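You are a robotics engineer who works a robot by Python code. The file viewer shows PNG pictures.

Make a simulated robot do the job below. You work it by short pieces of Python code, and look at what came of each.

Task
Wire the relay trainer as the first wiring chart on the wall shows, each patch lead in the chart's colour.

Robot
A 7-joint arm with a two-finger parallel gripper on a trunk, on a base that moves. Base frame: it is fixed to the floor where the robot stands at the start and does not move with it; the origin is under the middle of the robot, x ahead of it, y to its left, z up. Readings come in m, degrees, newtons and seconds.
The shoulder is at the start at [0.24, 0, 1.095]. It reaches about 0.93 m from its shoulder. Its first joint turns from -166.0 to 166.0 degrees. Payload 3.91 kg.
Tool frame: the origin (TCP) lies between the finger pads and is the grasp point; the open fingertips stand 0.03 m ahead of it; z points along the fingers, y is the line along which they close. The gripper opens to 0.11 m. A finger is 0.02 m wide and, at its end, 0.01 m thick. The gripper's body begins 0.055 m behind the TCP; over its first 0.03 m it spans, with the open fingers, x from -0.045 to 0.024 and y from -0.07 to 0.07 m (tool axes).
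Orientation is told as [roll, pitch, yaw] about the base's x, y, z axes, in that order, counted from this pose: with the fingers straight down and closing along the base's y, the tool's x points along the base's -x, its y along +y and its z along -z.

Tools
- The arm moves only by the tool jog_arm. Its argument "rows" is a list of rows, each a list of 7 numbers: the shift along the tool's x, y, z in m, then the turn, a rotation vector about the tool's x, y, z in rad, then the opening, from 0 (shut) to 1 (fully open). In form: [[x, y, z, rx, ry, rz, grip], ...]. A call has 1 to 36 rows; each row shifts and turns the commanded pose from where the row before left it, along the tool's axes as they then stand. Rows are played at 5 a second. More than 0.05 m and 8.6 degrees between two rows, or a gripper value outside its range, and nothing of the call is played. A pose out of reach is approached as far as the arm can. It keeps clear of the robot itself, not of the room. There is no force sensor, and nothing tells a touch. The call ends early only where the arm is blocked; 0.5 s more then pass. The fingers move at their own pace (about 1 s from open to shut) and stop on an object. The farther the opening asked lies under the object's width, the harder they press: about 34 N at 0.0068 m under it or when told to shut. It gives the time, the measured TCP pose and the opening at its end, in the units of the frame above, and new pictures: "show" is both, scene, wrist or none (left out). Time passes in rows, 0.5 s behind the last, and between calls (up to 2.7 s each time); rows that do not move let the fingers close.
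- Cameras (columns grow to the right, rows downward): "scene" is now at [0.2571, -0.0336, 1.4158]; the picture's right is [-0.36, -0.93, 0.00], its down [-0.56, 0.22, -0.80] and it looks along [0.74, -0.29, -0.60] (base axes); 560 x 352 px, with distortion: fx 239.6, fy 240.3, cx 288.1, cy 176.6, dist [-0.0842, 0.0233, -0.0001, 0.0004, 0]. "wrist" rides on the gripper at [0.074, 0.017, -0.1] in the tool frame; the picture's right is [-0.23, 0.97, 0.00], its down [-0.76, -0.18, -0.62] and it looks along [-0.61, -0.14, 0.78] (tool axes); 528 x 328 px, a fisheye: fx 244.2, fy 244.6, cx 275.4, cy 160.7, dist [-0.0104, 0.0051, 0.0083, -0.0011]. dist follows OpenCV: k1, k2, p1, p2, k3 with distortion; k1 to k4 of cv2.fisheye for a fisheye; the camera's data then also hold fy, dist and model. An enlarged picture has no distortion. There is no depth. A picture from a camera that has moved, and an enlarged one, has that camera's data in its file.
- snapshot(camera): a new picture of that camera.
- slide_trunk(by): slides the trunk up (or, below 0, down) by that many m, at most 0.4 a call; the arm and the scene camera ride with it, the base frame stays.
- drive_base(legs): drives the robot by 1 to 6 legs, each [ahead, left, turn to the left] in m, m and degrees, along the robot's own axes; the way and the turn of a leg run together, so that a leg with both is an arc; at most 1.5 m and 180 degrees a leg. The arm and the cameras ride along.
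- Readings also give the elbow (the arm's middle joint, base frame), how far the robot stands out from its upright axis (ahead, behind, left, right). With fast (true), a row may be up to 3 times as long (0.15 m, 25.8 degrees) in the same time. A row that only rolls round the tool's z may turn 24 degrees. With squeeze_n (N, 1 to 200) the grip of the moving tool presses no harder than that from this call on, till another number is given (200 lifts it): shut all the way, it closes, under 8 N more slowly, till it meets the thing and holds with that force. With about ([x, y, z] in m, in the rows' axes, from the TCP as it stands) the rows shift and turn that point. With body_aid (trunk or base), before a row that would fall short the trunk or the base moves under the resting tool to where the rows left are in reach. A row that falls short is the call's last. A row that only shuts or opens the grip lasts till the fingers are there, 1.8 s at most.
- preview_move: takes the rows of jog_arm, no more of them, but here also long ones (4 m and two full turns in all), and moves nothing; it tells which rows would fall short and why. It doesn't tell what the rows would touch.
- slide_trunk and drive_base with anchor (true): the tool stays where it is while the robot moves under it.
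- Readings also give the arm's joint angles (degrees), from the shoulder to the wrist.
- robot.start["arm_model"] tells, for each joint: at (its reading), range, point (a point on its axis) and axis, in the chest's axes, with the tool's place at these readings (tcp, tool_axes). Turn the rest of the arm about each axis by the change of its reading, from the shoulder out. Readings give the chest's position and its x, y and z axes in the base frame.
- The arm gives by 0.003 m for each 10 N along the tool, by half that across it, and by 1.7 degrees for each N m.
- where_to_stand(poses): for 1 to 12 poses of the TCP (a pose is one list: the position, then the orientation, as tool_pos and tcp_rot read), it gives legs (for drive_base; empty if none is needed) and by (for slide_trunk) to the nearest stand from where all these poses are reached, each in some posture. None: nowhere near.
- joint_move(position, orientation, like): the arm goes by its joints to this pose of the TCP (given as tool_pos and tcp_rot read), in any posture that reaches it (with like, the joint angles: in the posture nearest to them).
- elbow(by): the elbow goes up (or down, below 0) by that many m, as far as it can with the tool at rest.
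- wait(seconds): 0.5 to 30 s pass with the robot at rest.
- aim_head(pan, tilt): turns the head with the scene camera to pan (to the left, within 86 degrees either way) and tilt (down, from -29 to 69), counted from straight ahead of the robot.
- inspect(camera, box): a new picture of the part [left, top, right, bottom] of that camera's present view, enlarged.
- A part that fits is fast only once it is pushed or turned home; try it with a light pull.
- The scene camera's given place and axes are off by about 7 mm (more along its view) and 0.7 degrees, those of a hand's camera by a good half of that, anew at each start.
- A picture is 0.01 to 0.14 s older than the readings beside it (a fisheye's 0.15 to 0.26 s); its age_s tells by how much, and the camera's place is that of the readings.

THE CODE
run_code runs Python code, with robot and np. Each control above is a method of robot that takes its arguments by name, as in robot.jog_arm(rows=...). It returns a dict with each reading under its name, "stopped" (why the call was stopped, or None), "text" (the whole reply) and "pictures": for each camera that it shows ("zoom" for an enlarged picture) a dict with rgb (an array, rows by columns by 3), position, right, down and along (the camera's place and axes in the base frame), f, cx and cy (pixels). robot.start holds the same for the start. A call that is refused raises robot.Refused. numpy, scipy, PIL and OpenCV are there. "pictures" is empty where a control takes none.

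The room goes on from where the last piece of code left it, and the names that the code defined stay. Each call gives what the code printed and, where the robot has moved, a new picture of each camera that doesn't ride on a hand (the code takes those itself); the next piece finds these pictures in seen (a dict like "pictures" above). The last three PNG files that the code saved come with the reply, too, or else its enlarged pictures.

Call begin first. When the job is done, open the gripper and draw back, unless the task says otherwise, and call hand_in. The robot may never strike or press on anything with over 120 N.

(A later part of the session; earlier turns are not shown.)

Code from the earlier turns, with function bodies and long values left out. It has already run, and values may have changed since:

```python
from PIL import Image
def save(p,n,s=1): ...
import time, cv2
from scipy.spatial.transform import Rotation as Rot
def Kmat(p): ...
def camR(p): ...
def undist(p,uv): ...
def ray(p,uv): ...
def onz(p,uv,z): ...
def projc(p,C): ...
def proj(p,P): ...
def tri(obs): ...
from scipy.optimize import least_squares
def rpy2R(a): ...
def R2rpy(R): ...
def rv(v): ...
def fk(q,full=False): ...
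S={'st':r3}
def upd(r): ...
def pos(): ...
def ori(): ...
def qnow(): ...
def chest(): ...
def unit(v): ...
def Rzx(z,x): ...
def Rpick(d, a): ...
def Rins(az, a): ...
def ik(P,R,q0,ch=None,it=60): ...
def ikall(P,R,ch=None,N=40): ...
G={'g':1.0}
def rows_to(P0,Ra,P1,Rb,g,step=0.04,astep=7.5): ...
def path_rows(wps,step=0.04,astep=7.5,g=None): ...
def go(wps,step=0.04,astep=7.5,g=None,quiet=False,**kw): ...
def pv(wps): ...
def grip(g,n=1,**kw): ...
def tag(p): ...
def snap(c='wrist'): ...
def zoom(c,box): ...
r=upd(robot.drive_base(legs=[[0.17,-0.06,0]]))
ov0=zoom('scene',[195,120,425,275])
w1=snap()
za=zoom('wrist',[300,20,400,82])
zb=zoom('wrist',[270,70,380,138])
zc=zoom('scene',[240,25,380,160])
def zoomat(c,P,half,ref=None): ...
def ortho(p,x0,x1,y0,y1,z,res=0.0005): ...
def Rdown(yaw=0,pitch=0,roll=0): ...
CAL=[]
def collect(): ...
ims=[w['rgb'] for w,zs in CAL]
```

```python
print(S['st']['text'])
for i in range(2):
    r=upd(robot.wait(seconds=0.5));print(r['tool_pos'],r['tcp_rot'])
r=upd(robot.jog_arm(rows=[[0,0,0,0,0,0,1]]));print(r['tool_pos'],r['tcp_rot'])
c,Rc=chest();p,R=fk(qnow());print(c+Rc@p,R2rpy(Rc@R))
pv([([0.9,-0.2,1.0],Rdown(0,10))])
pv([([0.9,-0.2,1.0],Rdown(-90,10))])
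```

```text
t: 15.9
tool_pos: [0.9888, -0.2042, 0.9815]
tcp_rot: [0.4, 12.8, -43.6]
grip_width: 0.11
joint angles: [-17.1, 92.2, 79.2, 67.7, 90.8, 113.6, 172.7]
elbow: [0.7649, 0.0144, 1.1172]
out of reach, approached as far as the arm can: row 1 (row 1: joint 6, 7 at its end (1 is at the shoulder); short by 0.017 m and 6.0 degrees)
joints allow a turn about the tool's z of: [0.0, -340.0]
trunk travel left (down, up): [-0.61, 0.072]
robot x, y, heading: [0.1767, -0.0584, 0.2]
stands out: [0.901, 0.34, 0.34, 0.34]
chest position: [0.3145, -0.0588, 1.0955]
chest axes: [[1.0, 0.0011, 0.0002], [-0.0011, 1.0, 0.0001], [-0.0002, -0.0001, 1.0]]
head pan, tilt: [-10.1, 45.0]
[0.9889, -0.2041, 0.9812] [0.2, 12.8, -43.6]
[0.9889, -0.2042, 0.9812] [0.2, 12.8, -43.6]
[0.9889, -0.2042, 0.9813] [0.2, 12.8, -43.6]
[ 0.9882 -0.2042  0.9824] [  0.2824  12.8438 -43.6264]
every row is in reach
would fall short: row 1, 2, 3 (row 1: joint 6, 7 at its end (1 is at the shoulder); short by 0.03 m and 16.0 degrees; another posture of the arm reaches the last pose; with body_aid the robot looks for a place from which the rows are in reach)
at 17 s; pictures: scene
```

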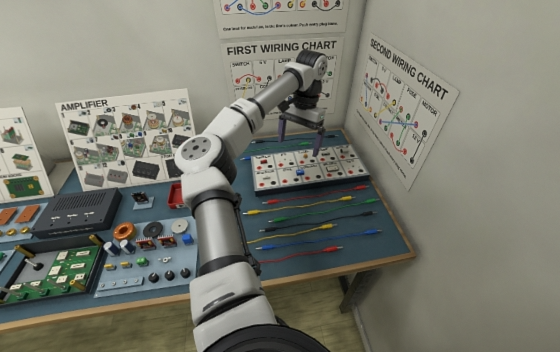

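```python
class Short(Exception): pass
def upd(r):
    S['st']=r
    if r.get('stopped'): print('STOPPED:',r['stopped'])
    for l in r['text'].split('\n'):
        if 'out of reach' in l or 'blocked' in l: print('!!',l)
    return r
def bad(r): return bool(r.get('stopped')) or 'out of reach' in r['text'] or 'blocked' in r['text']
def go(wps,step=0.04,astep=7.5,g=None,quiet=False,**kw):
    if g is not None: G['g']=g
    rows,P,R=path_rows(wps,step,astep)
    for i in range(0,len(rows),36):
        r=upd(robot.jog_arm(rows=rows[i:i+36],**kw))
        if bad(r): break
    e=pos()-P;ea=np.degrees(Rot.from_matrix(ori()@R.T).as_rotvec())
    if not quiet or bad(r): print('at',pos(),'err mm',(e*1000).round(1),'deg',ea.round(1),'w',r['grip_width'],'q',np.round(r['joint angles']).astype(int),'elb',np.round(r['elbow'],2))
    if bad(r): raise Short(r['text'])
    return True
go([([0.82,-0.08,1.1],Rdown(0,25))])
for i in range(3):
    r=upd(robot.wait(seconds=0.5));print(r['tool_pos'],r['tcp_rot'])
q=np.degrees(qnow());like=q.copy();like[4]-=180;like[5]*=-1;like[6]-=180
print(like)
r=upd(robot.joint_move(position=[0.82,-0.08,1.1],orientation=[0,25,0],like=[float(v) for v in like]));print(r['text'])
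```

```text
at [ 0.8176 -0.0792  1.0968] err mm [-2.4  0.8 -3.2] deg [-0.2 -0.3  0.3] w 0.11 q [-51 113  81  98  46 110 125] elb [0.65 0.18 1.24]
[0.8174, -0.079, 1.0968] [0.0, 24.9, 0.2]
[0.8174, -0.079, 1.0968] [-0.1, 24.9, 0.2]
[0.8174, -0.079, 1.0968] [-0.1, 24.9, 0.2]
[ -50.7  112.7   81.3   98.1 -134.  -110.   -54.6]
t: 26.2
tool_pos: [0.8196, -0.0806, 1.1]
tcp_rot: [-0.2, 24.8, 0.0]
grip_width: 0.11
joint angles: [-50.2, 112.4, 81.0, 97.3, -133.8, -110.7, -54.6]
elbow: [0.6531, 0.1731, 1.2406]
trunk travel left (down, up): [-0.61, 0.072]
robot x, y, heading: [0.1767, -0.0584, 0.2]
stands out: [0.794, 0.34, 0.34, 0.34]
chest position: [0.3142, -0.0588, 1.0951]
chest axes: [[1.0, 0.0011, 0.0], [-0.0011, 1.0, 0.0001], [0.0, -0.0001, 1.0]]
head pan, tilt: [-10.1, 45.0]
at 26 s; pictures: scene
```

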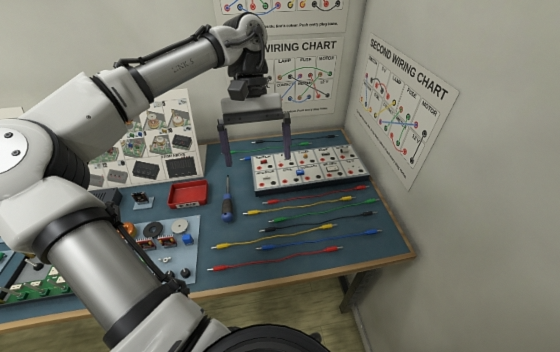

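```python
def fine(P,R,tol=0.0004,n=3,quiet=False):
    P=np.array(P,float)
    for i in range(n):
        if np.linalg.norm(pos()-P)<tol and np.degrees(Rot.from_matrix(ori()@R.T).magnitude())<0.35: break
        go([(P,R)],quiet=True)
    if not quiet: print('fine',pos(),'err mm',((pos()-P)*1000).round(1),np.degrees(Rot.from_matrix(ori()@R.T).as_rotvec()).round(1),'q',np.round(S['st']['joint angles']).astype(int))
def collect():
    upd(robot.wait(seconds=0.5))
    w=snap();zs=[]
    for y in (-0.13,-0.255,-0.38):
        u,v=proj(w,[1.005,y,0.835])[0]
        if 30<u<500 and 10<v<230:
            zs.append(zoomat('wrist',[1.005,y,0.835],62,w))
    CAL.append((w,zs))
n0=len(CAL)
for P,R in [([0.93,-0.2,0.97],Rins(180,15)),([0.98,-0.3,0.97],Rins(135,10)),([1.0,-0.33,0.97],Rins(90,10)),([0.98,-0.2,0.98],Rins(90,0)),([0.95,-0.15,0.98],Rins(230,5)),([0.98,-0.15,0.98],Rins(270,10))]:
    go([(P,R)]);collect()
ims=[w['rgb'] for w,zs in CAL[n0:]]
Image.fromarray(np.vstack([np.hstack(ims[i:i+2]) for i in (0,2,4)])).save('a.png')
```

```text
at [ 0.9284 -0.196   0.9716] err mm [-1.6  4.   1.6] deg [0.4 0.3 0.2] w 0.11 q [-37 106  91 106 -91 -80 -70] elb [0.71 0.12 1.19]
at [ 0.9812 -0.304   0.9676] err mm [ 1.2 -4.  -2.4] deg [-0.2  0.1 -0. ] w 0.11 q [-19 100  90  82 -97 -82 -18] elb [0.76 0.03 1.15]
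at [ 0.9991 -0.3297  0.9695] err mm [-0.9  0.3 -0.5] deg [-0.1  0.5 -0.2] w 0.11 q [ -12   96   86   68 -100  -87   34] elb [ 0.77 -0.02  1.13]
at [ 0.9802 -0.2008  0.9807] err mm [ 0.2 -0.8  0.7] deg [-0.2 -0.4  0. ] w 0.11 q [-28  99  88  82 -99 -93  35] elb [0.74 0.07 1.16]
at [ 0.9513 -0.1483  0.9808] err mm [1.3 1.7 0.8] deg [ 0.3 -0.1 -0.1] w 0.11 q [ -36  109   95   94 -104  -86 -106] elb [0.71 0.12 1.21]
at [ 0.9788 -0.1518  0.9784] err mm [-1.2 -1.8 -1.6] deg [0.1 0.3 0.2] w 0.11 q [ -28  108   98   83 -103  -92 -142] elb [0.73 0.07 1.21]
at 42 s; pictures: scene, a.png
```

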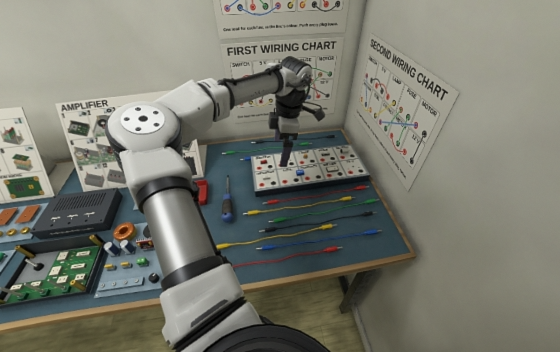

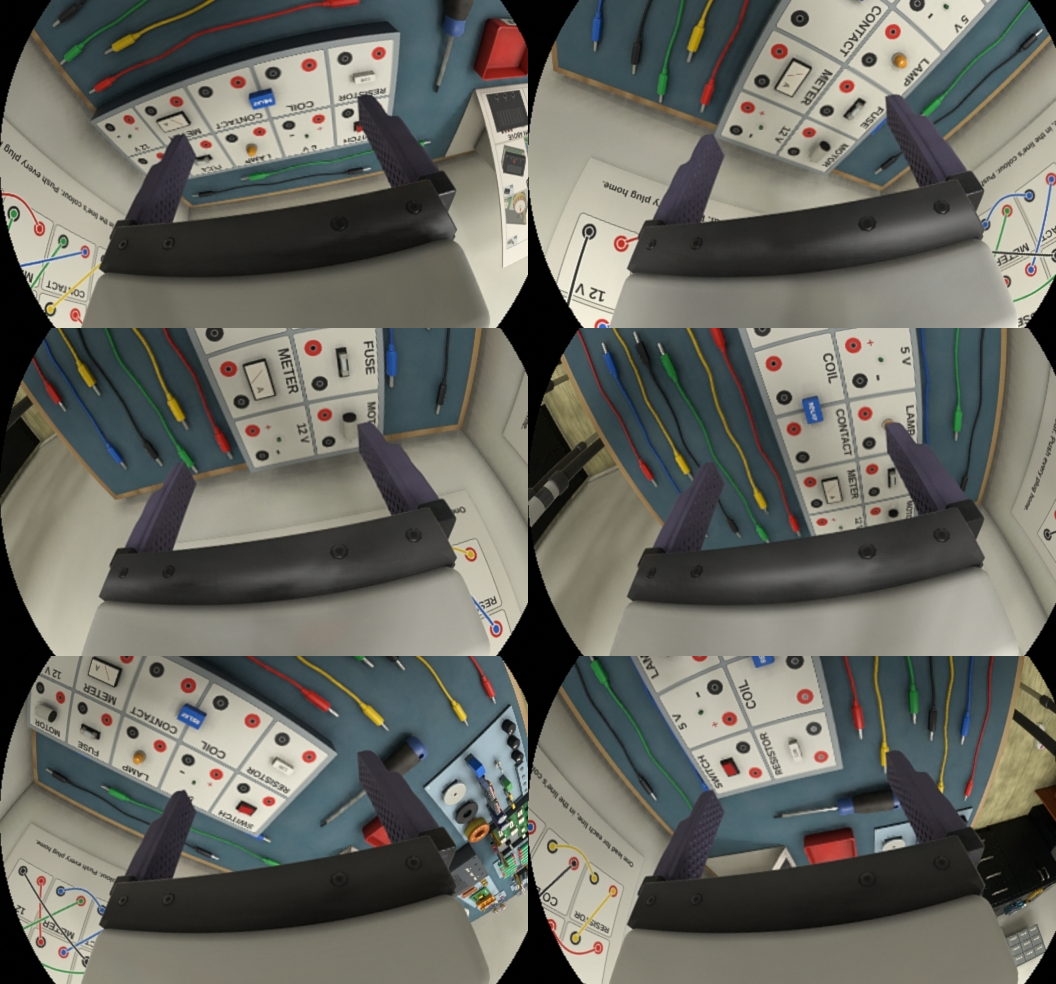

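```python
from scipy import ndimage as ndi
NAMES=['B%d'%i for i in range(10)]+['T%d'%i for i in range(10)]
SOCK={n:np.array([0.970+(0.08 if n[0]=='T' else 0),-0.085-0.038*int(n[1]),0.835]) for n in NAMES}
def findring(p,C,h=0.02,res=0.0001,dbg=False):
    uv=proj(p,C)[0];H,W=p['rgb'].shape[:2]
    if not(0<uv[0]<W and 0<uv[1]<H) or (C-p['position'])@p['along']<0.02: return None
    im=ortho(p,C[0]-h,C[0]+h,C[1]-h,C[1]+h,C[2],res).astype(float)
    g=cv2.GaussianBlur(im[...,1],(0,0),1.5)
    wh=np.percentile(g,80)
    m=ndi.binary_fill_holes(g<0.62*wh)
    lab,n=ndi.label(m);best=None
    for i in range(1,n+1):
        mk=lab==i;A=mk.sum()*res*res
        if not(1.4e-4<A<2.6e-4): continue
        yy,xx=np.nonzero(mk)
        if yy.min()==0 or xx.min()==0 or yy.max()==m.shape[0]-1 or xx.max()==m.shape[1]-1: continue
        c=max(cv2.findContours(mk.astype(np.uint8),cv2.RETR_EXTERNAL,cv2.CHAIN_APPROX_NONE)[0],key=len)[:,0,:]
        rr=np.hypot(c[:,0]-xx.mean(),c[:,1]-yy.mean())
        if rr.std()/rr.mean()>0.045: continue
        best=(np.array([C[0]+h-yy.mean()*res,C[1]+h-xx.mean()*res,C[2]]),rr.mean()*res)
    return best
def sockobs(p,names=NAMES,S_=None):
    S_=S_ or SOCK;out=[]
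    for n in names:
        f=findring(p,S_[n])
        if f: out.append((n,unit(camR(p).T@(f[0]-p['position'])),f[0],f[1]))
    return out
OBS=[]
for k,(w,zs) in enumerate(CAL+[(w1,[za,zb])]):
    o=[]
    for z in zs: o+=sockobs(z)
    ow=sockobs(w)
    print(k,len(o),len(ow),np.mean([t[2]-SOCK[t[0]] for t in o],axis=0),np.mean([t[3] for t in o]),np.mean([t[2]-SOCK[t[0]] for t in ow],axis=0))
    OBS.append((w,o,ow))
    print('    mount',w['R'].T@(w['position']-w['P']),w['R'].T@w['along'])
```

```text
0 18 15 [0.0001 0.0012 0.    ] 0.007898996670877083 [-0.0007  0.0006  0.    ]
    mount [ 0.074   0.0171 -0.1002] [-0.6075 -0.1389  0.7821]
1 19 18 [-0.0017 -0.0035  0.    ] 0.007971964810890774 [-0.0023 -0.0039  0.    ]
    mount [ 0.0716  0.0184 -0.1019] [-0.6063 -0.1427  0.7823]
2 5 7 [-0.0061  0.0115  0.    ] 0.007951427725370417 [-0.0066  0.0113  0.    ]
    mount [ 0.0719  0.0173 -0.1021] [-0.6083 -0.1409  0.7811]
3 15 15 [-0.005   0.0029  0.    ] 0.008006841830363527 [-0.0062  0.003   0.    ]
    mount [ 0.0733  0.018  -0.1001] [-0.6071 -0.1406  0.7821]
4 15 15 [-0.0062  0.0028  0.    ] 0.007984532032331276 [-0.0073  0.0029  0.    ]
    mount [ 0.0745  0.0158 -0.101 ] [-0.6059 -0.1419  0.7828]
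5 19 17 [-0.0015  0.0005  0.    ] 0.007975697206788058 [-0.0024  0.0002  0.    ]
    mount [ 0.0728  0.0168 -0.1007] [-0.6054 -0.1427  0.7831]
6 10 11 [-0.0047  0.0029  0.    ] 0.007962482142824754 [-0.0055  0.003   0.    ]
    mount [ 0.0751  0.0172 -0.1009] [-0.605  -0.1427  0.7834]
7 6 8 [-0.0029  0.0057  0.    ] 0.007960332100884095 [-0.0037  0.0061  0.    ]
    mount [ 0.0738  0.0185 -0.1   ] [-0.6068 -0.1412  0.7821]
8 14 14 [-0.0051  0.0057  0.    ] 0.007950704383979589 [-0.0062  0.0062  0.    ]
    mount [ 0.0748  0.0182 -0.0998] [-0.6065 -0.1428  0.7822]
9 13 16 [-0.001   0.0027  0.    ] 0.007987947959954073 [-0.0004  0.0021  0.    ]
    mount [ 0.0735  0.0185 -0.1002] [-0.6049 -0.1405  0.7839]
10 6 7 [-0.0005  0.0052  0.    ] 0.007926977583432715 [0.0001 0.0048 0.    ]
    mount [ 0.0727  0.0162 -0.0999] [-0.6076 -0.1433  0.7813]
11 9 17 [-0.0034 -0.0045  0.    ] 0.007921087424710297 [-0.002  -0.0041  0.    ]
    mount [ 0.0722  0.0157 -0.1002] [-0.6073 -0.1419  0.7817]
at 42 s; pictures: none, as the robot has not moved
```

```python
def grid(par):
    x,y,z,yaw,pit,rowd,half=par;out={}
    Rz=rv([0,0,yaw])
    for n in NAMES:
        i=int(n[1]);out[n]=np.array([x,y,z])+Rz@np.array([rowd*(n[0]=='T'),-pit*(i//2)-half*(i%2),0])
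    return out
MT0=np.mean([w['R'].T@(w['position']-w['P']) for w,_,_ in OBS],axis=0)
MR0=Rot.from_matrix([w['R'].T@camR(w) for w,_,_ in OBS]).mean().as_matrix()
print(MT0,MR0)
def resid(x,mode,idx=1,per=False):
    Sg=grid(x[:7]);res=[]
    for k,ob in enumerate(OBS):
        w=ob[0]
        if mode=='cam': Pc,Rc=w['position'],camR(w)
        else: Pc,Rc=w['P']+w['R']@MT0,w['R']@MR0
        Pc=Pc+Rc@x[7:10];Rc=Rc@rv(x[10:13])
        if per:
            d=x[13+6*k:19+6*k];Pc=Pc+d[:3];Rc=rv(d[3:])@Rc
            res+=list(d[:3]/0.0007*0.1)+list(d[3:]/0.002*0.1)
        for n,d,_,_ in ob[idx]:
            v=Rc.T@(Sg[n]-Pc);res+=list((v-d*np.linalg.norm(v))*1000)
    return np.array(res)
x0=np.r_[0.968,-0.083,0.835,0,0.076,0.08,0.038,np.zeros(6)]
for mode in ('cam','tcp'):
    f=least_squares(resid,x0,args=(mode,));print(mode,f.x,np.sqrt(np.mean(f.fun**2)))
for mode in ('cam','tcp'):
    f=least_squares(resid,np.r_[x0,np.zeros(6*len(OBS))],args=(mode,1,True));print(mode,f.x[:13],np.sqrt(np.mean(f.fun**2)))
    D=f.x[13:].reshape(-1,6);print(np.c_[D[:,:3]*1000,np.degrees(D[:,3:])].round(2))
    if mode=='cam': fcam=f
```

```text
[ 0.0734  0.0173 -0.1006] [[-0.2278 -0.7617 -0.6066]
 [ 0.9737 -0.1784 -0.1417]
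 [-0.0003 -0.6229  0.7823]]
cam [ 0.9653 -0.078   0.8328  0.0222  0.0773  0.0812  0.0386  0.0012  0.0054 -0.0039  0.0166  0.0128  0.004 ] 1.2961072089640058
tcp [ 0.9658 -0.0785  0.8345  0.0154  0.0776  0.0816  0.0385  0.0009  0.0058 -0.0063  0.0131  0.0087  0.0114] 1.447265568029032
cam [ 0.966  -0.0788  0.833   0.0139  0.077   0.081   0.0385  0.0042 -0.0019 -0.0031 -0.0079 -0.0017  0.0062] 0.10513253653698257
[[-3.2   0.77  2.48  0.03 -0.08 -0.18]
 [-0.1   2.69 -0.21  0.1   0.17 -0.27]
 [-0.16 -8.01 -1.7  -0.61  0.02  1.35]
 [ 0.98 -0.02 -1.09  0.04  0.02 -0.26]
 [ 1.43  0.66 -0.67 -0.08  0.01  0.08]
 [-0.56  0.25 -0.75  0.1   0.04 -0.07]
 [ 0.99 -0.7  -0.02 -0.   -0.04 -0.13]
 [-0.21 -0.59  0.02 -0.06 -0.03 -0.13]
 [ 0.39  1.47  0.13  0.02 -0.09 -0.05]
 [ 1.85  0.47 -0.34  0.01  0.05 -0.15]
 [ 1.01 -0.23  0.17  0.   -0.02 -0.09]
 [-2.43  3.23  1.96  0.4   0.17 -0.01]]
tcp [ 0.9659 -0.0791  0.8339  0.0116  0.0772  0.0812  0.0386  0.0039 -0.0011 -0.0044 -0.0079 -0.0031  0.0081] 0.11081779103332558
[[-4.15  0.52  2.36  0.16 -0.07 -0.09]
 [ 0.91  3.29  0.58  0.11  0.12 -0.34]
 [ 0.94 -8.49 -0.82 -0.69 -0.16  1.42]
 [ 1.29  0.25 -1.48  0.07 -0.03 -0.2 ]
 [-0.25  0.2   0.   -0.07  0.11  0.11]
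 [-0.21 -0.15 -0.54  0.01  0.1  -0.11]
 [-0.41 -0.24 -0.08 -0.    0.13 -0.12]
 [ 0.54 -1.43 -0.53 -0.08 -0.09 -0.09]
 [ 1.21  2.09 -0.49  0.04 -0.11 -0.12]
 [ 0.39  1.05 -0.69 -0.01  0.2  -0.13]
 [ 1.48  0.5  -0.2   0.06 -0.06 -0.16]
 [-1.76  2.41  1.88  0.35  0.1  -0.12]]
at 42 s; pictures: none, as the robot has not moved
```

```python
OBS_all=OBS;OBS=OBS_all[3:11]
for mode in ('cam','tcp'):
    f=least_squares(resid,x0,args=(mode,));print(mode,f.x,np.sqrt(np.mean(f.fun**2)))
for mode in ('cam','tcp'):
    f=least_squares(resid,np.r_[x0,np.zeros(6*len(OBS))],args=(mode,1,True));print(mode,f.x[:13],np.sqrt(np.mean(f.fun**2)))
    D=f.x[13:].reshape(-1,6);print(np.c_[D[:,:3]*1000,np.degrees(D[:,3:])].round(2))
    if mode=='cam': fcam=f
    else: ftcp=f
# fisheye full pictures against the zooms
for w,o,ow in OBS:
    a={t[0]:t[1] for t in o};d=[projc(w,t[1])[0]-projc(w,a[t[0]])[0] for t in ow if t[0] in a];print(np.mean(d,axis=0),np.std(d,axis=0))
```

```text
cam [ 0.9647 -0.0812  0.8372  0.0169  0.0758  0.0797  0.0379  0.0032  0.0001 -0.0023 -0.003   0.0002  0.0057] 0.40732869855296616
tcp [ 0.9646 -0.0822  0.8378  0.0149  0.0754  0.0794  0.0377  0.0037 -0.003  -0.0018 -0.0111 -0.0043  0.0055] 0.49417884441848026
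cam [ 0.965  -0.0812  0.8379  0.013   0.0759  0.08    0.038   0.0035 -0.0002 -0.0036 -0.0076 -0.0034  0.0086] 0.03297671163606685
[[-0.02 -0.01 -0.88  0.05  0.05 -0.15]
 [ 0.44  0.69 -0.45 -0.07  0.04  0.18]
 [-0.33  0.18 -0.43  0.05 -0.    0.03]
 [ 0.55 -0.17  0.43 -0.03 -0.03 -0.02]
 [-0.91 -0.37  0.45 -0.06  0.07 -0.06]
 [-0.11  0.53  0.35 -0.   -0.05  0.06]
 [ 0.84 -0.04 -0.13 -0.02  0.03 -0.05]
 [-0.46 -0.81  0.65 -0.02  0.04  0.03]]
tcp [ 0.9648 -0.0823  0.8386  0.0129  0.0756  0.0797  0.0378  0.0031 -0.0006 -0.0033 -0.0068 -0.0037  0.0085] 0.034413626747216125
[[ 0.66 -0.22 -1.28  0.04 -0.04 -0.09]
 [-0.87 -0.26  0.21 -0.1   0.1   0.22]
 [ 0.44 -0.55  0.02 -0.    0.    0.  ]
 [-0.6   0.69  0.69 -0.02  0.09  0.  ]
 [-0.04 -0.63  0.28 -0.08 -0.01 -0.03]
 [ 0.63  0.76 -0.09 -0.02 -0.08 -0.01]
 [-0.26  0.34 -0.35 -0.01  0.15 -0.03]
 [ 0.03 -0.13  0.52  0.06  0.01 -0.03]]
[-0.5204 -0.49  ] [0.0694 0.068 ]
[-0.5151 -0.5054] [0.0915 0.0852]
[-0.4681 -0.4788] [0.0841 0.0597]
[-0.4878 -0.4583] [0.0372 0.0406]
[-0.4602 -0.4759] [0.0403 0.0321]
[-0.4805 -0.5159] [0.0452 0.0647]
[-0.424  -0.4574] [0.1312 0.1029]
[-0.4644 -0.4427] [0.0348 0.0305]
at 42 s; pictures: none, as the robot has not moved
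```

```python
def fixpix(p):
    if not p.get('_px'): p['cx']-=0.5;p['cy']-=0.5;p['_px']=True
    return p
for w,zs in CAL:
    fixpix(w)
    for z in zs: fixpix(z)
SOCK=grid([0.965,-0.0812,0.838,0.013,0.076,0.08,0.038])
OBS=[]
for w,zs in CAL[3:]:
    o=[]
    for z in zs: o+=sockobs(z)
    OBS.append((w,o,sockobs(w)))
def res2(y): return resid(np.r_[y[:4],0.076,0.08,0.038,y[4:]],'cam',1,True)
f=least_squares(res2,np.r_[0.965,-0.0812,0.838,0.013,np.zeros(6+6*len(OBS))]);print(f.x[:10],np.sqrt(np.mean(f.fun**2)))
GP=np.r_[f.x[:4],0.076,0.08,0.038];SOCK=grid(GP);CORR={'wrist':f.x[4:10].copy(),'scene':np.zeros(6)}
def setpose(p,Pc,Rc):
    p['position']=np.array(Pc);p['right'],p['down'],p['along']=Rc.T.copy();return p
def corr(p,c):
    fixpix(p)
    if 'raw' not in p: p['raw']=(np.array(p['position']),camR(p))
    Pc,Rc=p['raw'];d=CORR[c];p['cam']=c
    return setpose(p,Pc+Rc@d[:3],Rc@rv(d[3:]))
def snap(c='wrist'): return corr(tag(robot.snapshot(camera=c)['pictures'][c]),c)
def zoom(c,box): return corr(tag(robot.inspect(camera=c,box=[int(round(b)) for b in box])['pictures']['zoom']),c)
MT=MT0+MR0@CORR['wrist'][:3];MR=MR0@rv(CORR['wrist'][3:]);print(MT,MR)
def rest(t=0.5): upd(robot.wait(seconds=t))
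def pnp(p,obs,S_=None,sp=0.001,sa=0.002,so=0.00008):
    S_=S_ or SOCK;Pc,Rc=p['position'],camR(p)
    def rs(d):
        R=rv(d[3:])@Rc;out=list(d[:3]/sp)+list(d[3:]/sa)
        for n,dv,_,_ in obs:
            v=R.T@(S_[n]-Pc-d[:3]);out+=list((v-dv*np.linalg.norm(v))/so)
        return np.array(out)
    f=least_squares(rs,np.zeros(6),loss='soft_l1',f_scale=2.0,x_scale=0.001)
    return Pc+f.x[:3],rv(f.x[3:])@Rc,f.x,np.sqrt(np.mean(f.fun[6:]**2))*so if obs else 0
for k,(w,o,ow) in enumerate(OBS):
    corr(w,'wrist');Pc,Rc,d,e=pnp(w,o);setpose(w,Pc,Rc);print((d[:3]*1000).round(2),np.degrees(d[3:]).round(2),round(e*1000,3))
    for z in CAL[3+k][1]: corr(z,'wrist');setpose(z,Pc,Rc)
# scene camera
go([([0.85,0.05,1.05],Rins(180,10))]);rest()
s5=snap('scene');zs5=[zoomat('scene',[1.005,y,0.838],45,s5) for y in (-0.15,-0.25,-0.35)]
o=[]
for z in zs5:o+=sockobs(z)
print(len(o),np.mean([t[2]-SOCK[t[0]] for t in o],axis=0))
Pc,Rc,d,e=pnp(s5,o,sp=0.007,sa=0.012,so=0.0002);print(d,e)
P0,R0_=s5['raw'];CORR['scene']=np.r_[R0_.T@(Pc-P0),Rot.from_matrix(R0_.T@Rc).as_rotvec()];corr(s5,'scene');print(CORR)
save(CAL[7][0],'a.png',2);save(CAL[5][0],'b.png',2);save(s5,'c.png',2)
```

```text
[ 0.965  -0.0811  0.8376  0.0129  0.0035 -0.0004 -0.0034 -0.0072 -0.0039  0.0086] 0.034429365740572294
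[ 0.075   0.0212 -0.103 ] [[-0.2367 -0.7553 -0.6111]
 [ 0.9716 -0.1857 -0.1467]
 [-0.0027 -0.6285  0.7778]]
[ 0.01  0.01 -0.86] [ 0.04  0.05 -0.15] 0.024
[ 0.52  0.76 -0.43] [-0.09  0.05  0.19] 0.044
[-0.38  0.22 -0.29] [0.04 0.03 0.03] 0.02
[ 0.7  -0.11  0.45] [-0.05  0.02 -0.03] 0.014
[-1.13 -0.5   0.42] [-0.06  0.03 -0.04] 0.006
[-0.21  0.62  0.17] [-0.04 -0.07  0.06] 0.023
[ 1.05 -0.09  0.11] [-0.01  0.11 -0.05] 0.016
[-0.49 -0.93  0.56] [0.01 0.05 0.04] 0.012
at [0.8499 0.0523 1.0491] err mm [-0.1  2.3 -0.9] deg [-0.5 -0.2 -0.4] w 0.11 q [ -76  102   74  116 -102  -91  -42] elb [0.53 0.27 1.18]
42 [ 0.0025 -0.0018  0.    ]
[ 0.0034 -0.0022  0.0055  0.0048  0.0094  0.0018] 2.988970570520382e-05
{'wrist': array([ 0.0035, -0.0004, -0.0034, -0.0072, -0.0039,  0.0086]), 'scene': array([ 0.0016, -0.0065, -0.0013, -0.0101, -0.0034,  0.0009])}
at 45 s; pictures: scene, a.png, b.png, c.png
```

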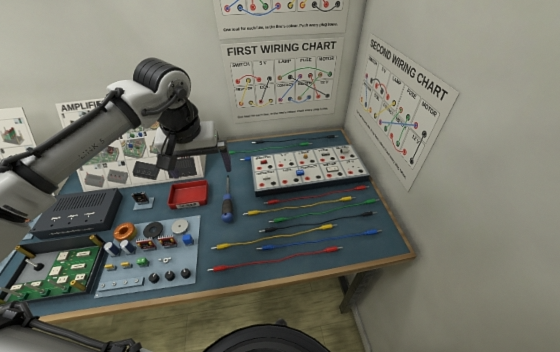

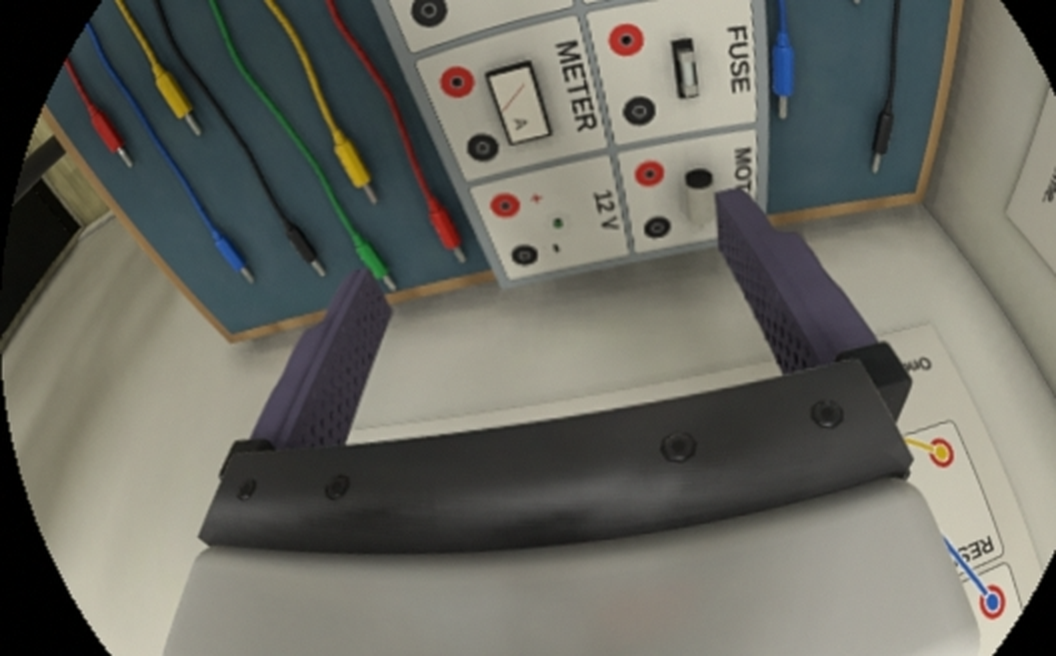

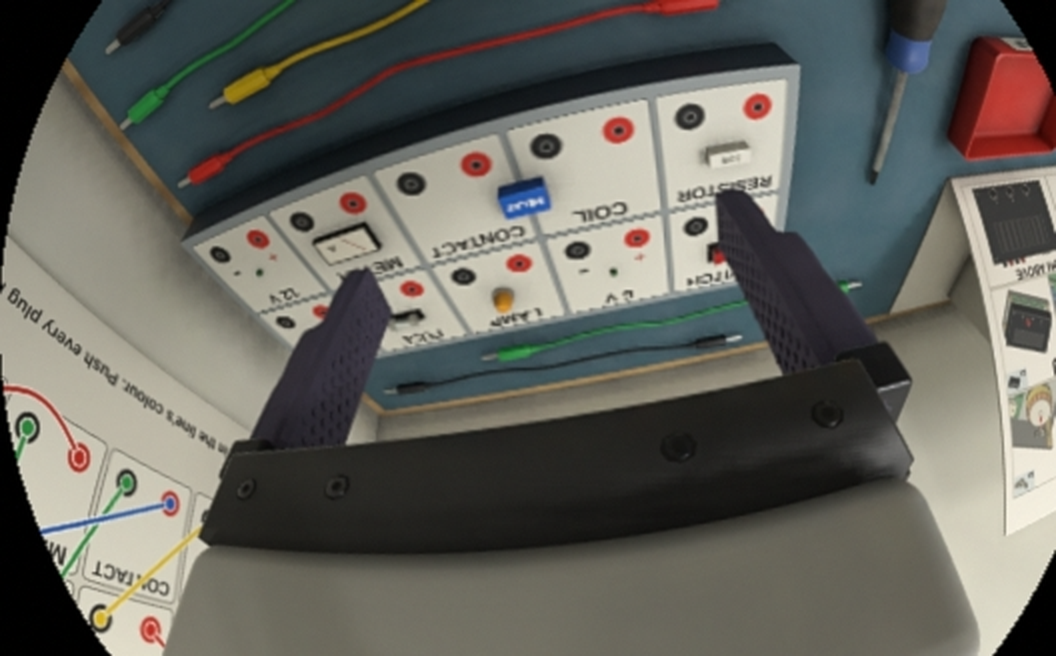

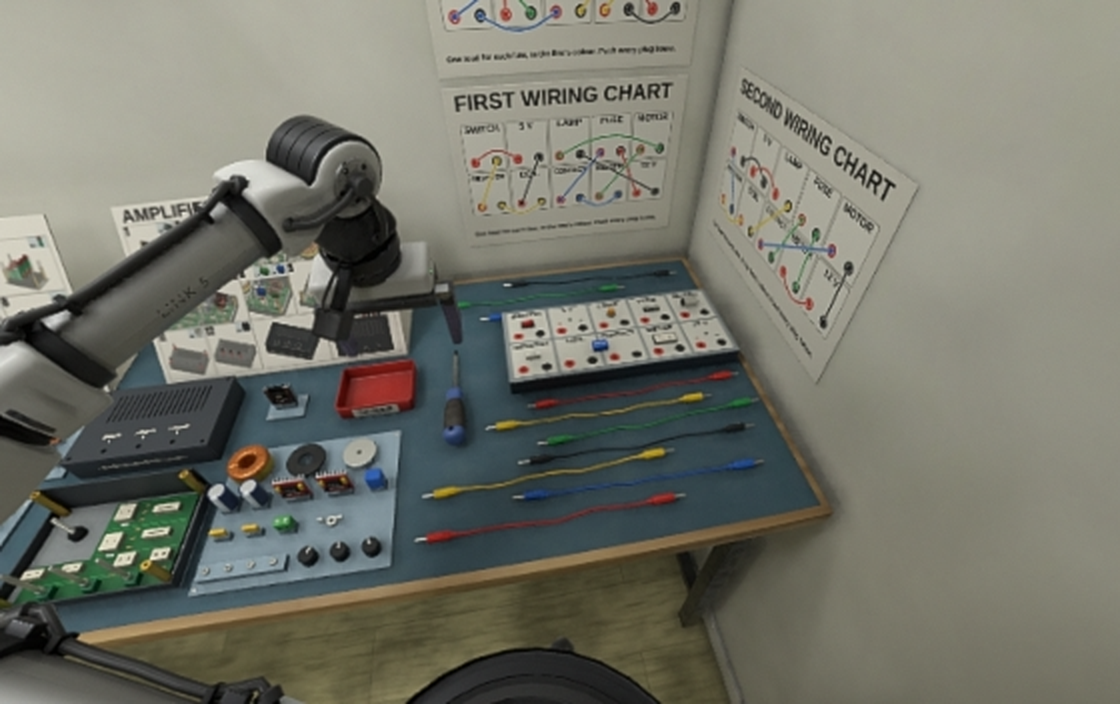

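```python
wa,wb=CAL[7][0],CAL[5][0]
h=lambda u,v:[(u+.5)/2-.5,(v+.5)/2-.5]
print('table corner BR',tri([(wa,h(921,203)),(wb,h(381,416)),(s5,h(686,259))]))
print('table corner FR',tri([(wa,h(231,342)),(s5,h(829,509))]))
print('right wall blue',tri([(wb,h(170,503)),(s5,h(831,250))]),tri([(wa,h(992,602)),(s5,h(735,207))]))
print('right wall green',tri([(wb,h(27,428)),(s5,h(772,257))]))
print('chart1 corner',tri([(wa,h(1007,214)),(s5,h(669,226))]))
print('red pin',tri([(wa,h(462,261)),(wb,h(179,187)),(s5,h(738,374))]))
print('yel pin',tri([(wa,h(375,202)),(wb,h(209,107)),(s5,h(711,395))]))
print('blk pin',tri([(wa,h(876,171)),(wb,h(385,392)),(s5,h(675,272))]))
print('blk pin L',tri([(wb,h(741,338)),(s5,h(503,286))]))
for n,uv in dict(FL=(799,65),FR=(182,240)).items(): print(n,onz(wb,h(*uv),0.8376))
print(onz(wb,h(777,43),0.80),onz(wb,h(777,43),0.805))
from PIL import ImageDraw
def topview(p,x0,x1,y0,y1,z,res,name,tick=0.05,marks=[]):
    im=Image.fromarray(ortho(p,x0,x1,y0,y1,z,res));d=ImageDraw.Draw(im)
    for x in np.arange(np.ceil(x0/tick)*tick,x1,tick):
        v=(x1-x)/res;d.line([(0,v),(10,v)],fill='white');d.text((12,v-5),'%.2f'%x,fill='white')
        for y in np.arange(np.ceil(y0/tick)*tick,y1,tick):
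            u=(y1-y)/res;d.line([(u-2,v),(u+2,v)],fill='cyan');d.line([(u,v-2),(u,v+2)],fill='cyan')
    for y in np.arange(np.ceil(y0/tick)*tick,y1,tick):
        u=(y1-y)/res;d.line([(u,0),(u,10)],fill='white');d.text((u-12,12),'%.2f'%y,fill='white')
    for m in marks:
        u,v=(y1-m[1])/res,(x1-m[0])/res;d.ellipse([u-3,v-3,u+3,v+3],outline='magenta')
    if name: im.save(name)
    return im
ov=zoom('scene',[195,120,425,275]);topview(ov,0.64,1.3,-0.5,0.2,0.807,0.0007,'a.png')
```

```text
table corner BR (array([ 1.281 , -0.4735,  0.7959]), array([0.0014, 0.0036, 0.005 ]))
table corner FR (array([ 0.6639, -0.4693,  0.8028]), array([0.0006, 0.0006]))
right wall blue (array([ 1.1203, -0.6671,  0.9332]), array([0.0341, 0.0341])) (array([ 1.1184, -0.4383,  1.0469]), array([0.0401, 0.0401]))
right wall green (array([ 0.92  , -0.4413,  1.0153]), array([0.0227, 0.0227]))
chart1 corner (array([ 1.3108, -0.4358,  0.8613]), array([0.0005, 0.0005]))
red pin (array([ 0.9201, -0.441 ,  0.8077]), array([0.0005, 0.0021, 0.0019]))
yel pin (array([ 0.8834, -0.3778,  0.8074]), array([0.0002, 0.0009, 0.0007]))
blk pin (array([ 1.2164, -0.4267,  0.8078]), array([0.001 , 0.0006, 0.0015]))
blk pin L (array([ 1.2294, -0.0635,  0.8103]), array([0.0017, 0.0017]))
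FL [ 0.9423 -0.0577  0.8376]
FR [ 0.9463 -0.4424  0.8376]
[ 0.946  -0.0526  0.8   ] [ 0.9437 -0.055   0.805 ]
at 45 s; pictures: a.png
```

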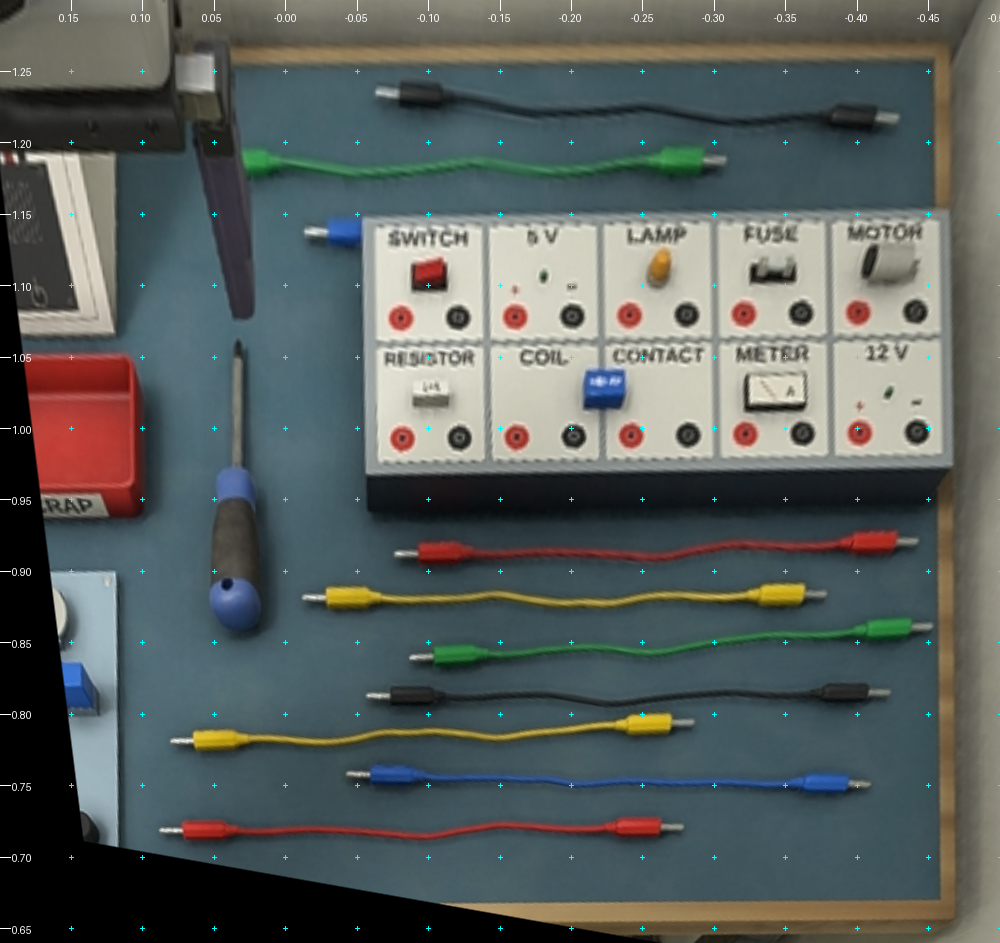

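```python
for a,b in [((170,503),(762,244)),((126,483),(772,257)),((79,457),(784,273)),((27,428),(795,286))]:
    print(tri([(wb,h(*a)),(s5,h(*b))]))
# plug views
PV=[]
for P,R in [([0.74,-0.25,0.90],Rins(90,0)),([0.76,-0.28,0.88],Rins(135,0))]:
    go([(np.array(P)+[0,0,0.05],R),(P,R)]);rest()
    w=snap();z=zoomat('wrist',[0.721,-0.25,0.807],55,w);PV.append(z)
save(PV[0],'a.png',2);save(PV[1],'b.png',2);save(w,'c.png',2)
```

```text
(array([ 1.0353, -0.4879,  0.986 ]), array([0.001, 0.001]))
(array([ 0.9952, -0.4855,  0.9876]), array([0.0005, 0.0005]))
(array([ 0.9565, -0.4864,  0.986 ]), array([0.0016, 0.0016]))
(array([ 0.9186, -0.484 ,  0.9885]), array([0.0002, 0.0002]))
at [ 0.7426 -0.2495  0.8984] err mm [ 2.6  0.5 -1.6] deg [0.1 0.2 0. ] w 0.11 q [-34  94  91 128 -93 -86  -4] elb [0.73 0.11 1.13]
at [ 0.759  -0.2815  0.8781] err mm [-1.  -1.5 -1.9] deg [ 0.2  0.2 -0.1] w 0.11 q [-28  95  95 122 -92 -83 -49] elb [0.75 0.08 1.13]
at 52 s; pictures: scene, a.png, b.png, c.png
```

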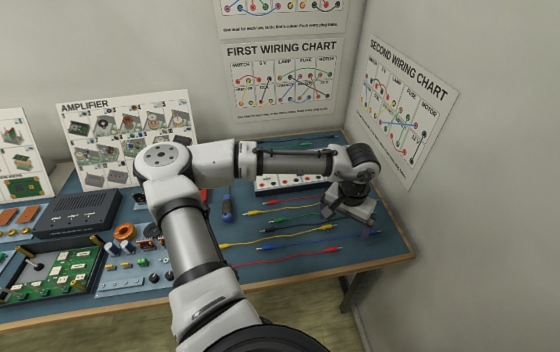

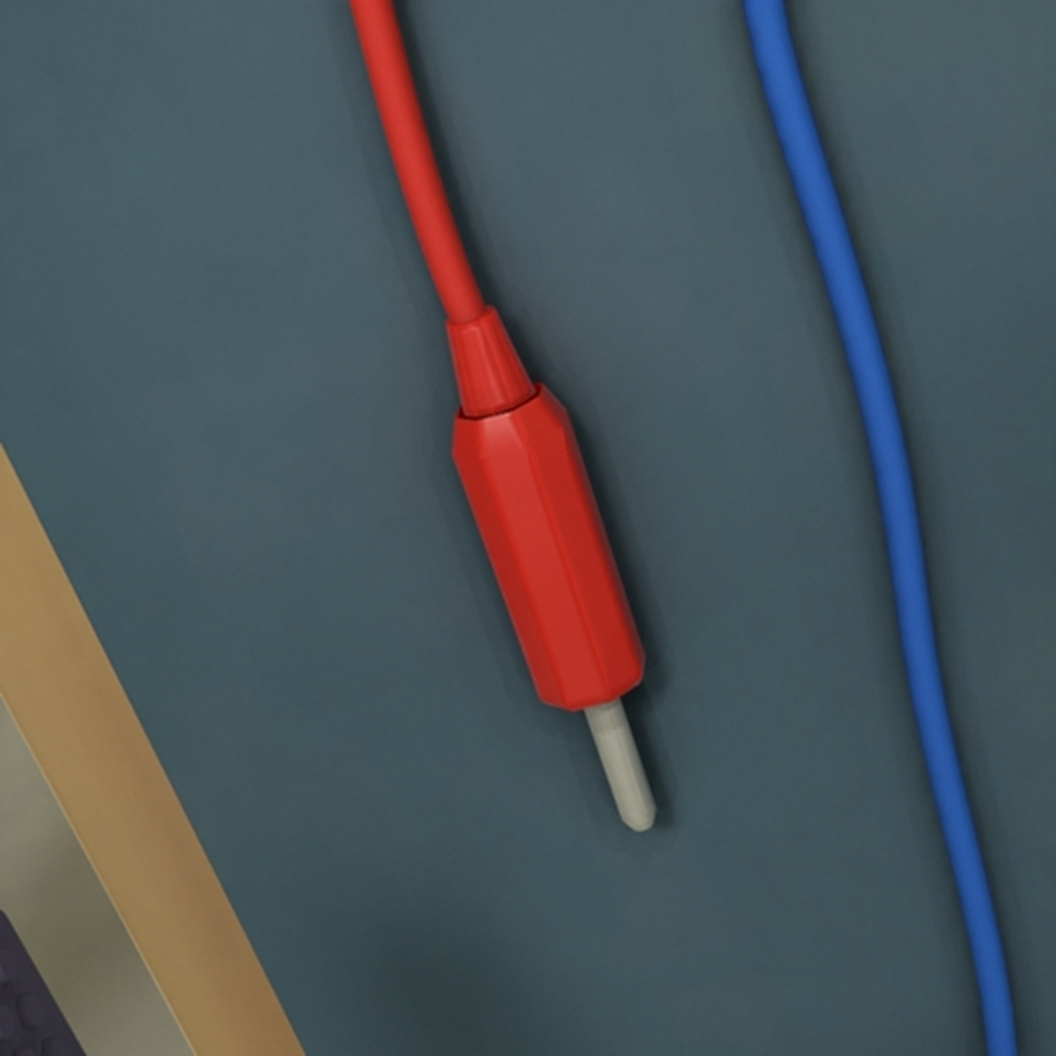

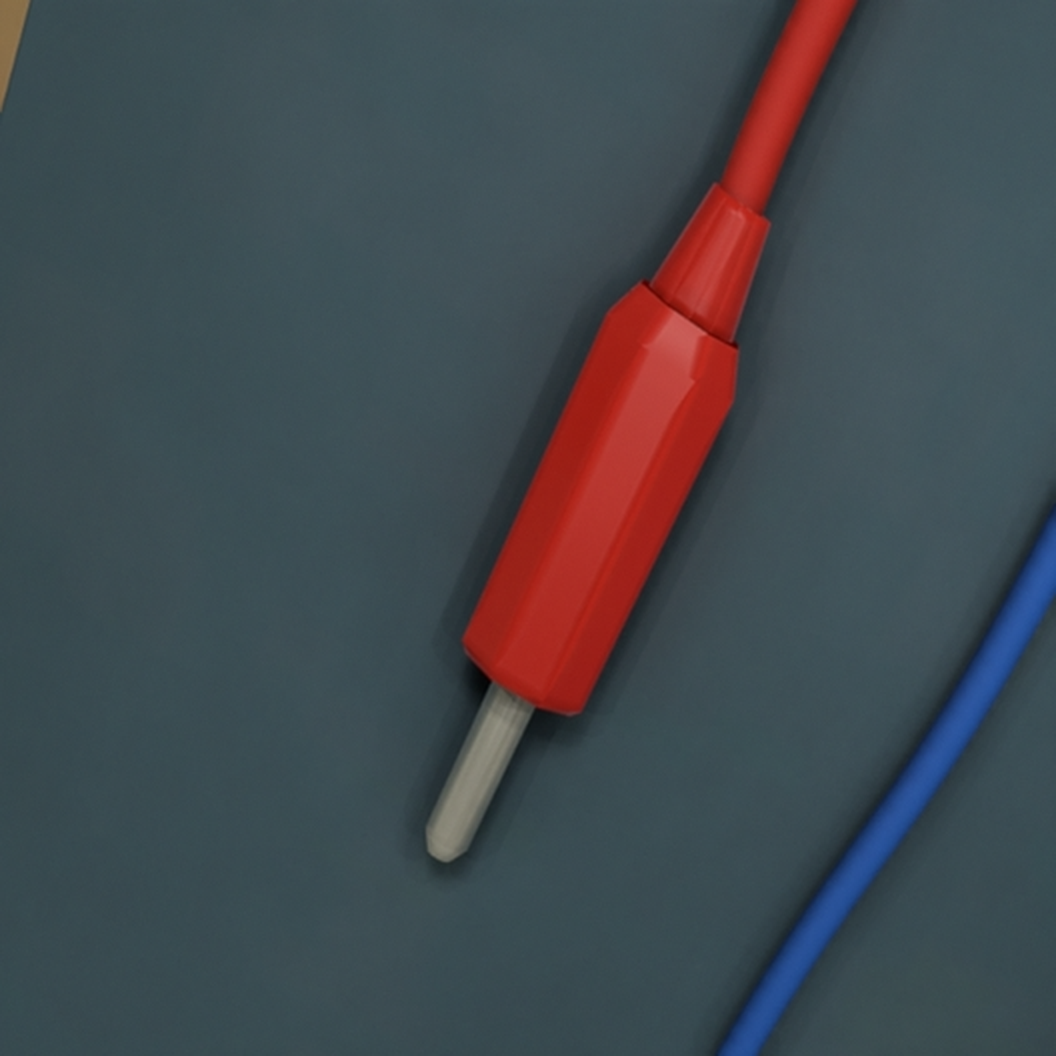

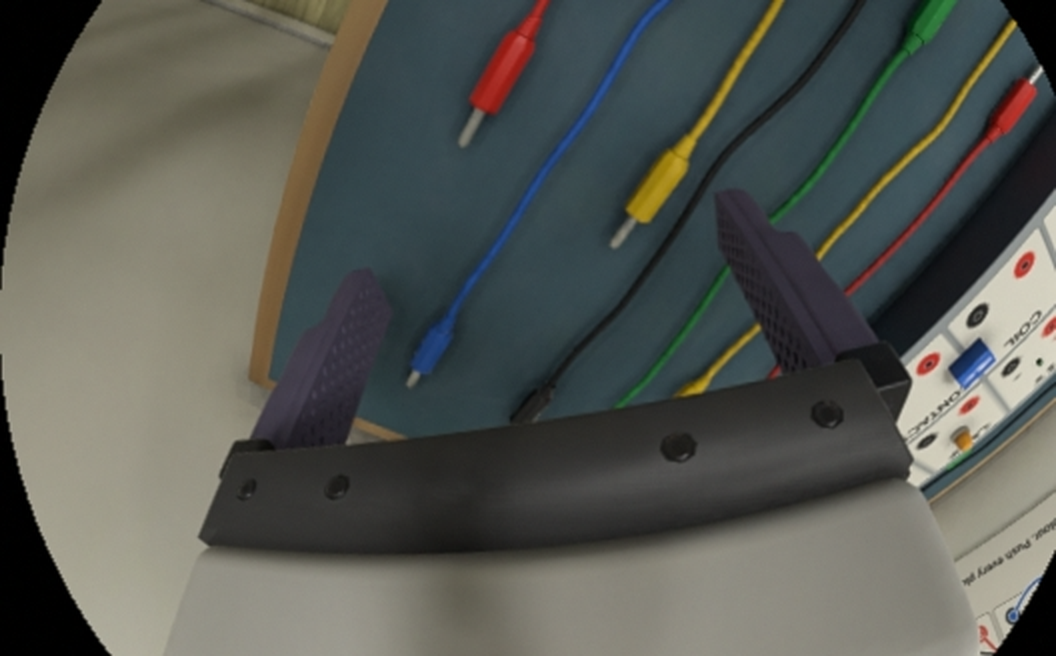

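```python
zsP=zoomat('scene',[0.721,-0.25,0.807],30)
print(tri([(PV[0],h(641,827)),(PV[1],h(441,859))]))
print(tri([(PV[0],h(469,316)),(PV[1],h(744,203))]))
a=topview(PV[0],0.70,0.74,-0.29,-0.205,0.808,0.00008,None,0.01);b=topview(PV[1],0.70,0.74,-0.29,-0.205,0.808,0.00008,None,0.01)
Image.fromarray(np.vstack([np.array(a),np.array(b)])).save('a.png')
save(zsP,'b.png',2)
```

```text
(array([ 0.7227, -0.2761,  0.8135]), array([0.0012, 0.0012]))
(array([ 0.722 , -0.223 ,  0.8107]), array([0.0012, 0.0012]))
at 52 s; pictures: a.png, b.png
```

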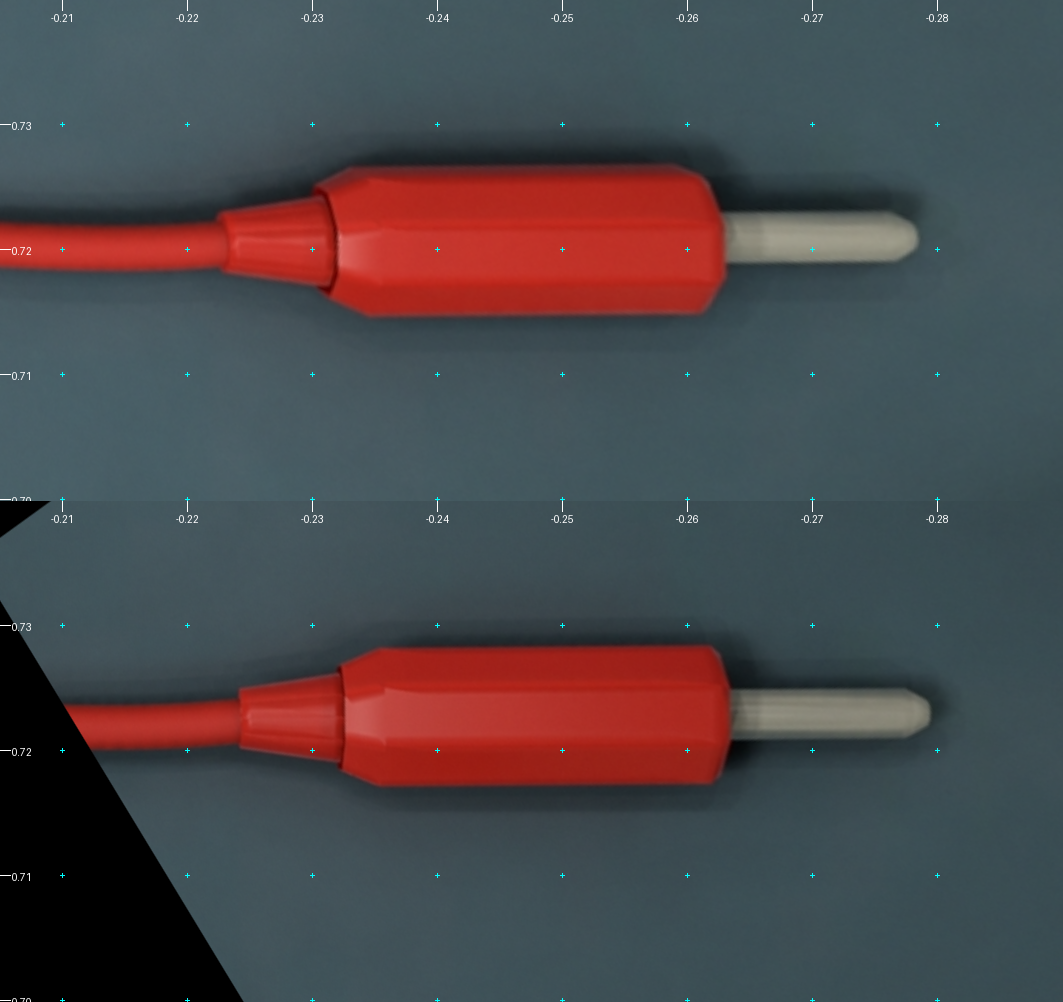

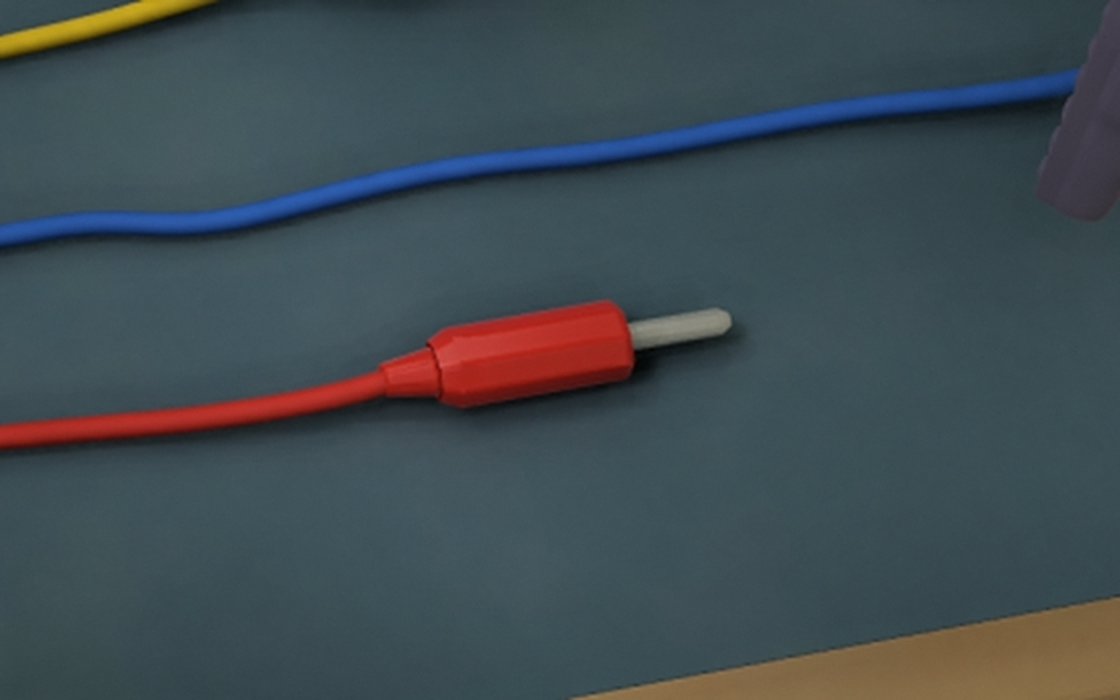

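```python
go([([0.80,-0.25,1.0],None),([0.80,-0.25,1.12],Rpick([0,-1],35))],g=0.15);rest()
s=snap('scene');z=zoomat('scene',pos()-ori()[:,2]*0.08,110,s)
def draw(p,segs,name=None,s=2,col='magenta',im=None):
    im=im or Image.fromarray(p['rgb']).resize((p['rgb'].shape[1]*s,p['rgb'].shape[0]*s),Image.LANCZOS);d=ImageDraw.Draw(im)
    for sg in segs:
        uv=(proj(p,sg)+.5)*s-.5
        if len(uv)==1: u,v=uv[0];d.ellipse([u-3,v-3,u+3,v+3],outline=col)
        else: d.line([tuple(x) for x in uv],fill=col)
    if name: im.save(name)
    return im
def T2W(pts,P=None,R=None): 
    P=pos() if P is None else P;R=ori() if R is None else R
    return np.array(pts,float)@R.T+P
def fingers(w): return [T2W([[-.01,y,-.03],[-.01,y,.03],[.01,y,.03],[.01,y,-.03]]) for y in (w/2,-w/2)]
wd=S['st']['grip_width']
draw(z,fingers(wd),'a.png')
z=zoomat('scene',pos()+ori()[:,2]*0.01,35,s);draw(z,fingers(wd),'b.png')
w=snap();z=zoomat('wrist',pos()+ori()[:,2]*0.02,60,w);draw(z,fingers(wd),'c.png')
```

```text
at [ 0.7982 -0.2479  1.1213] err mm [-1.8  2.1  1.3] deg [ 0.2 -0.1  0.1] w 0.0161 q [ -61  105   74  122 -140  -47 -144] elb [0.61 0.23 1.19]
at 58 s; pictures: scene, a.png, b.png, c.png
```

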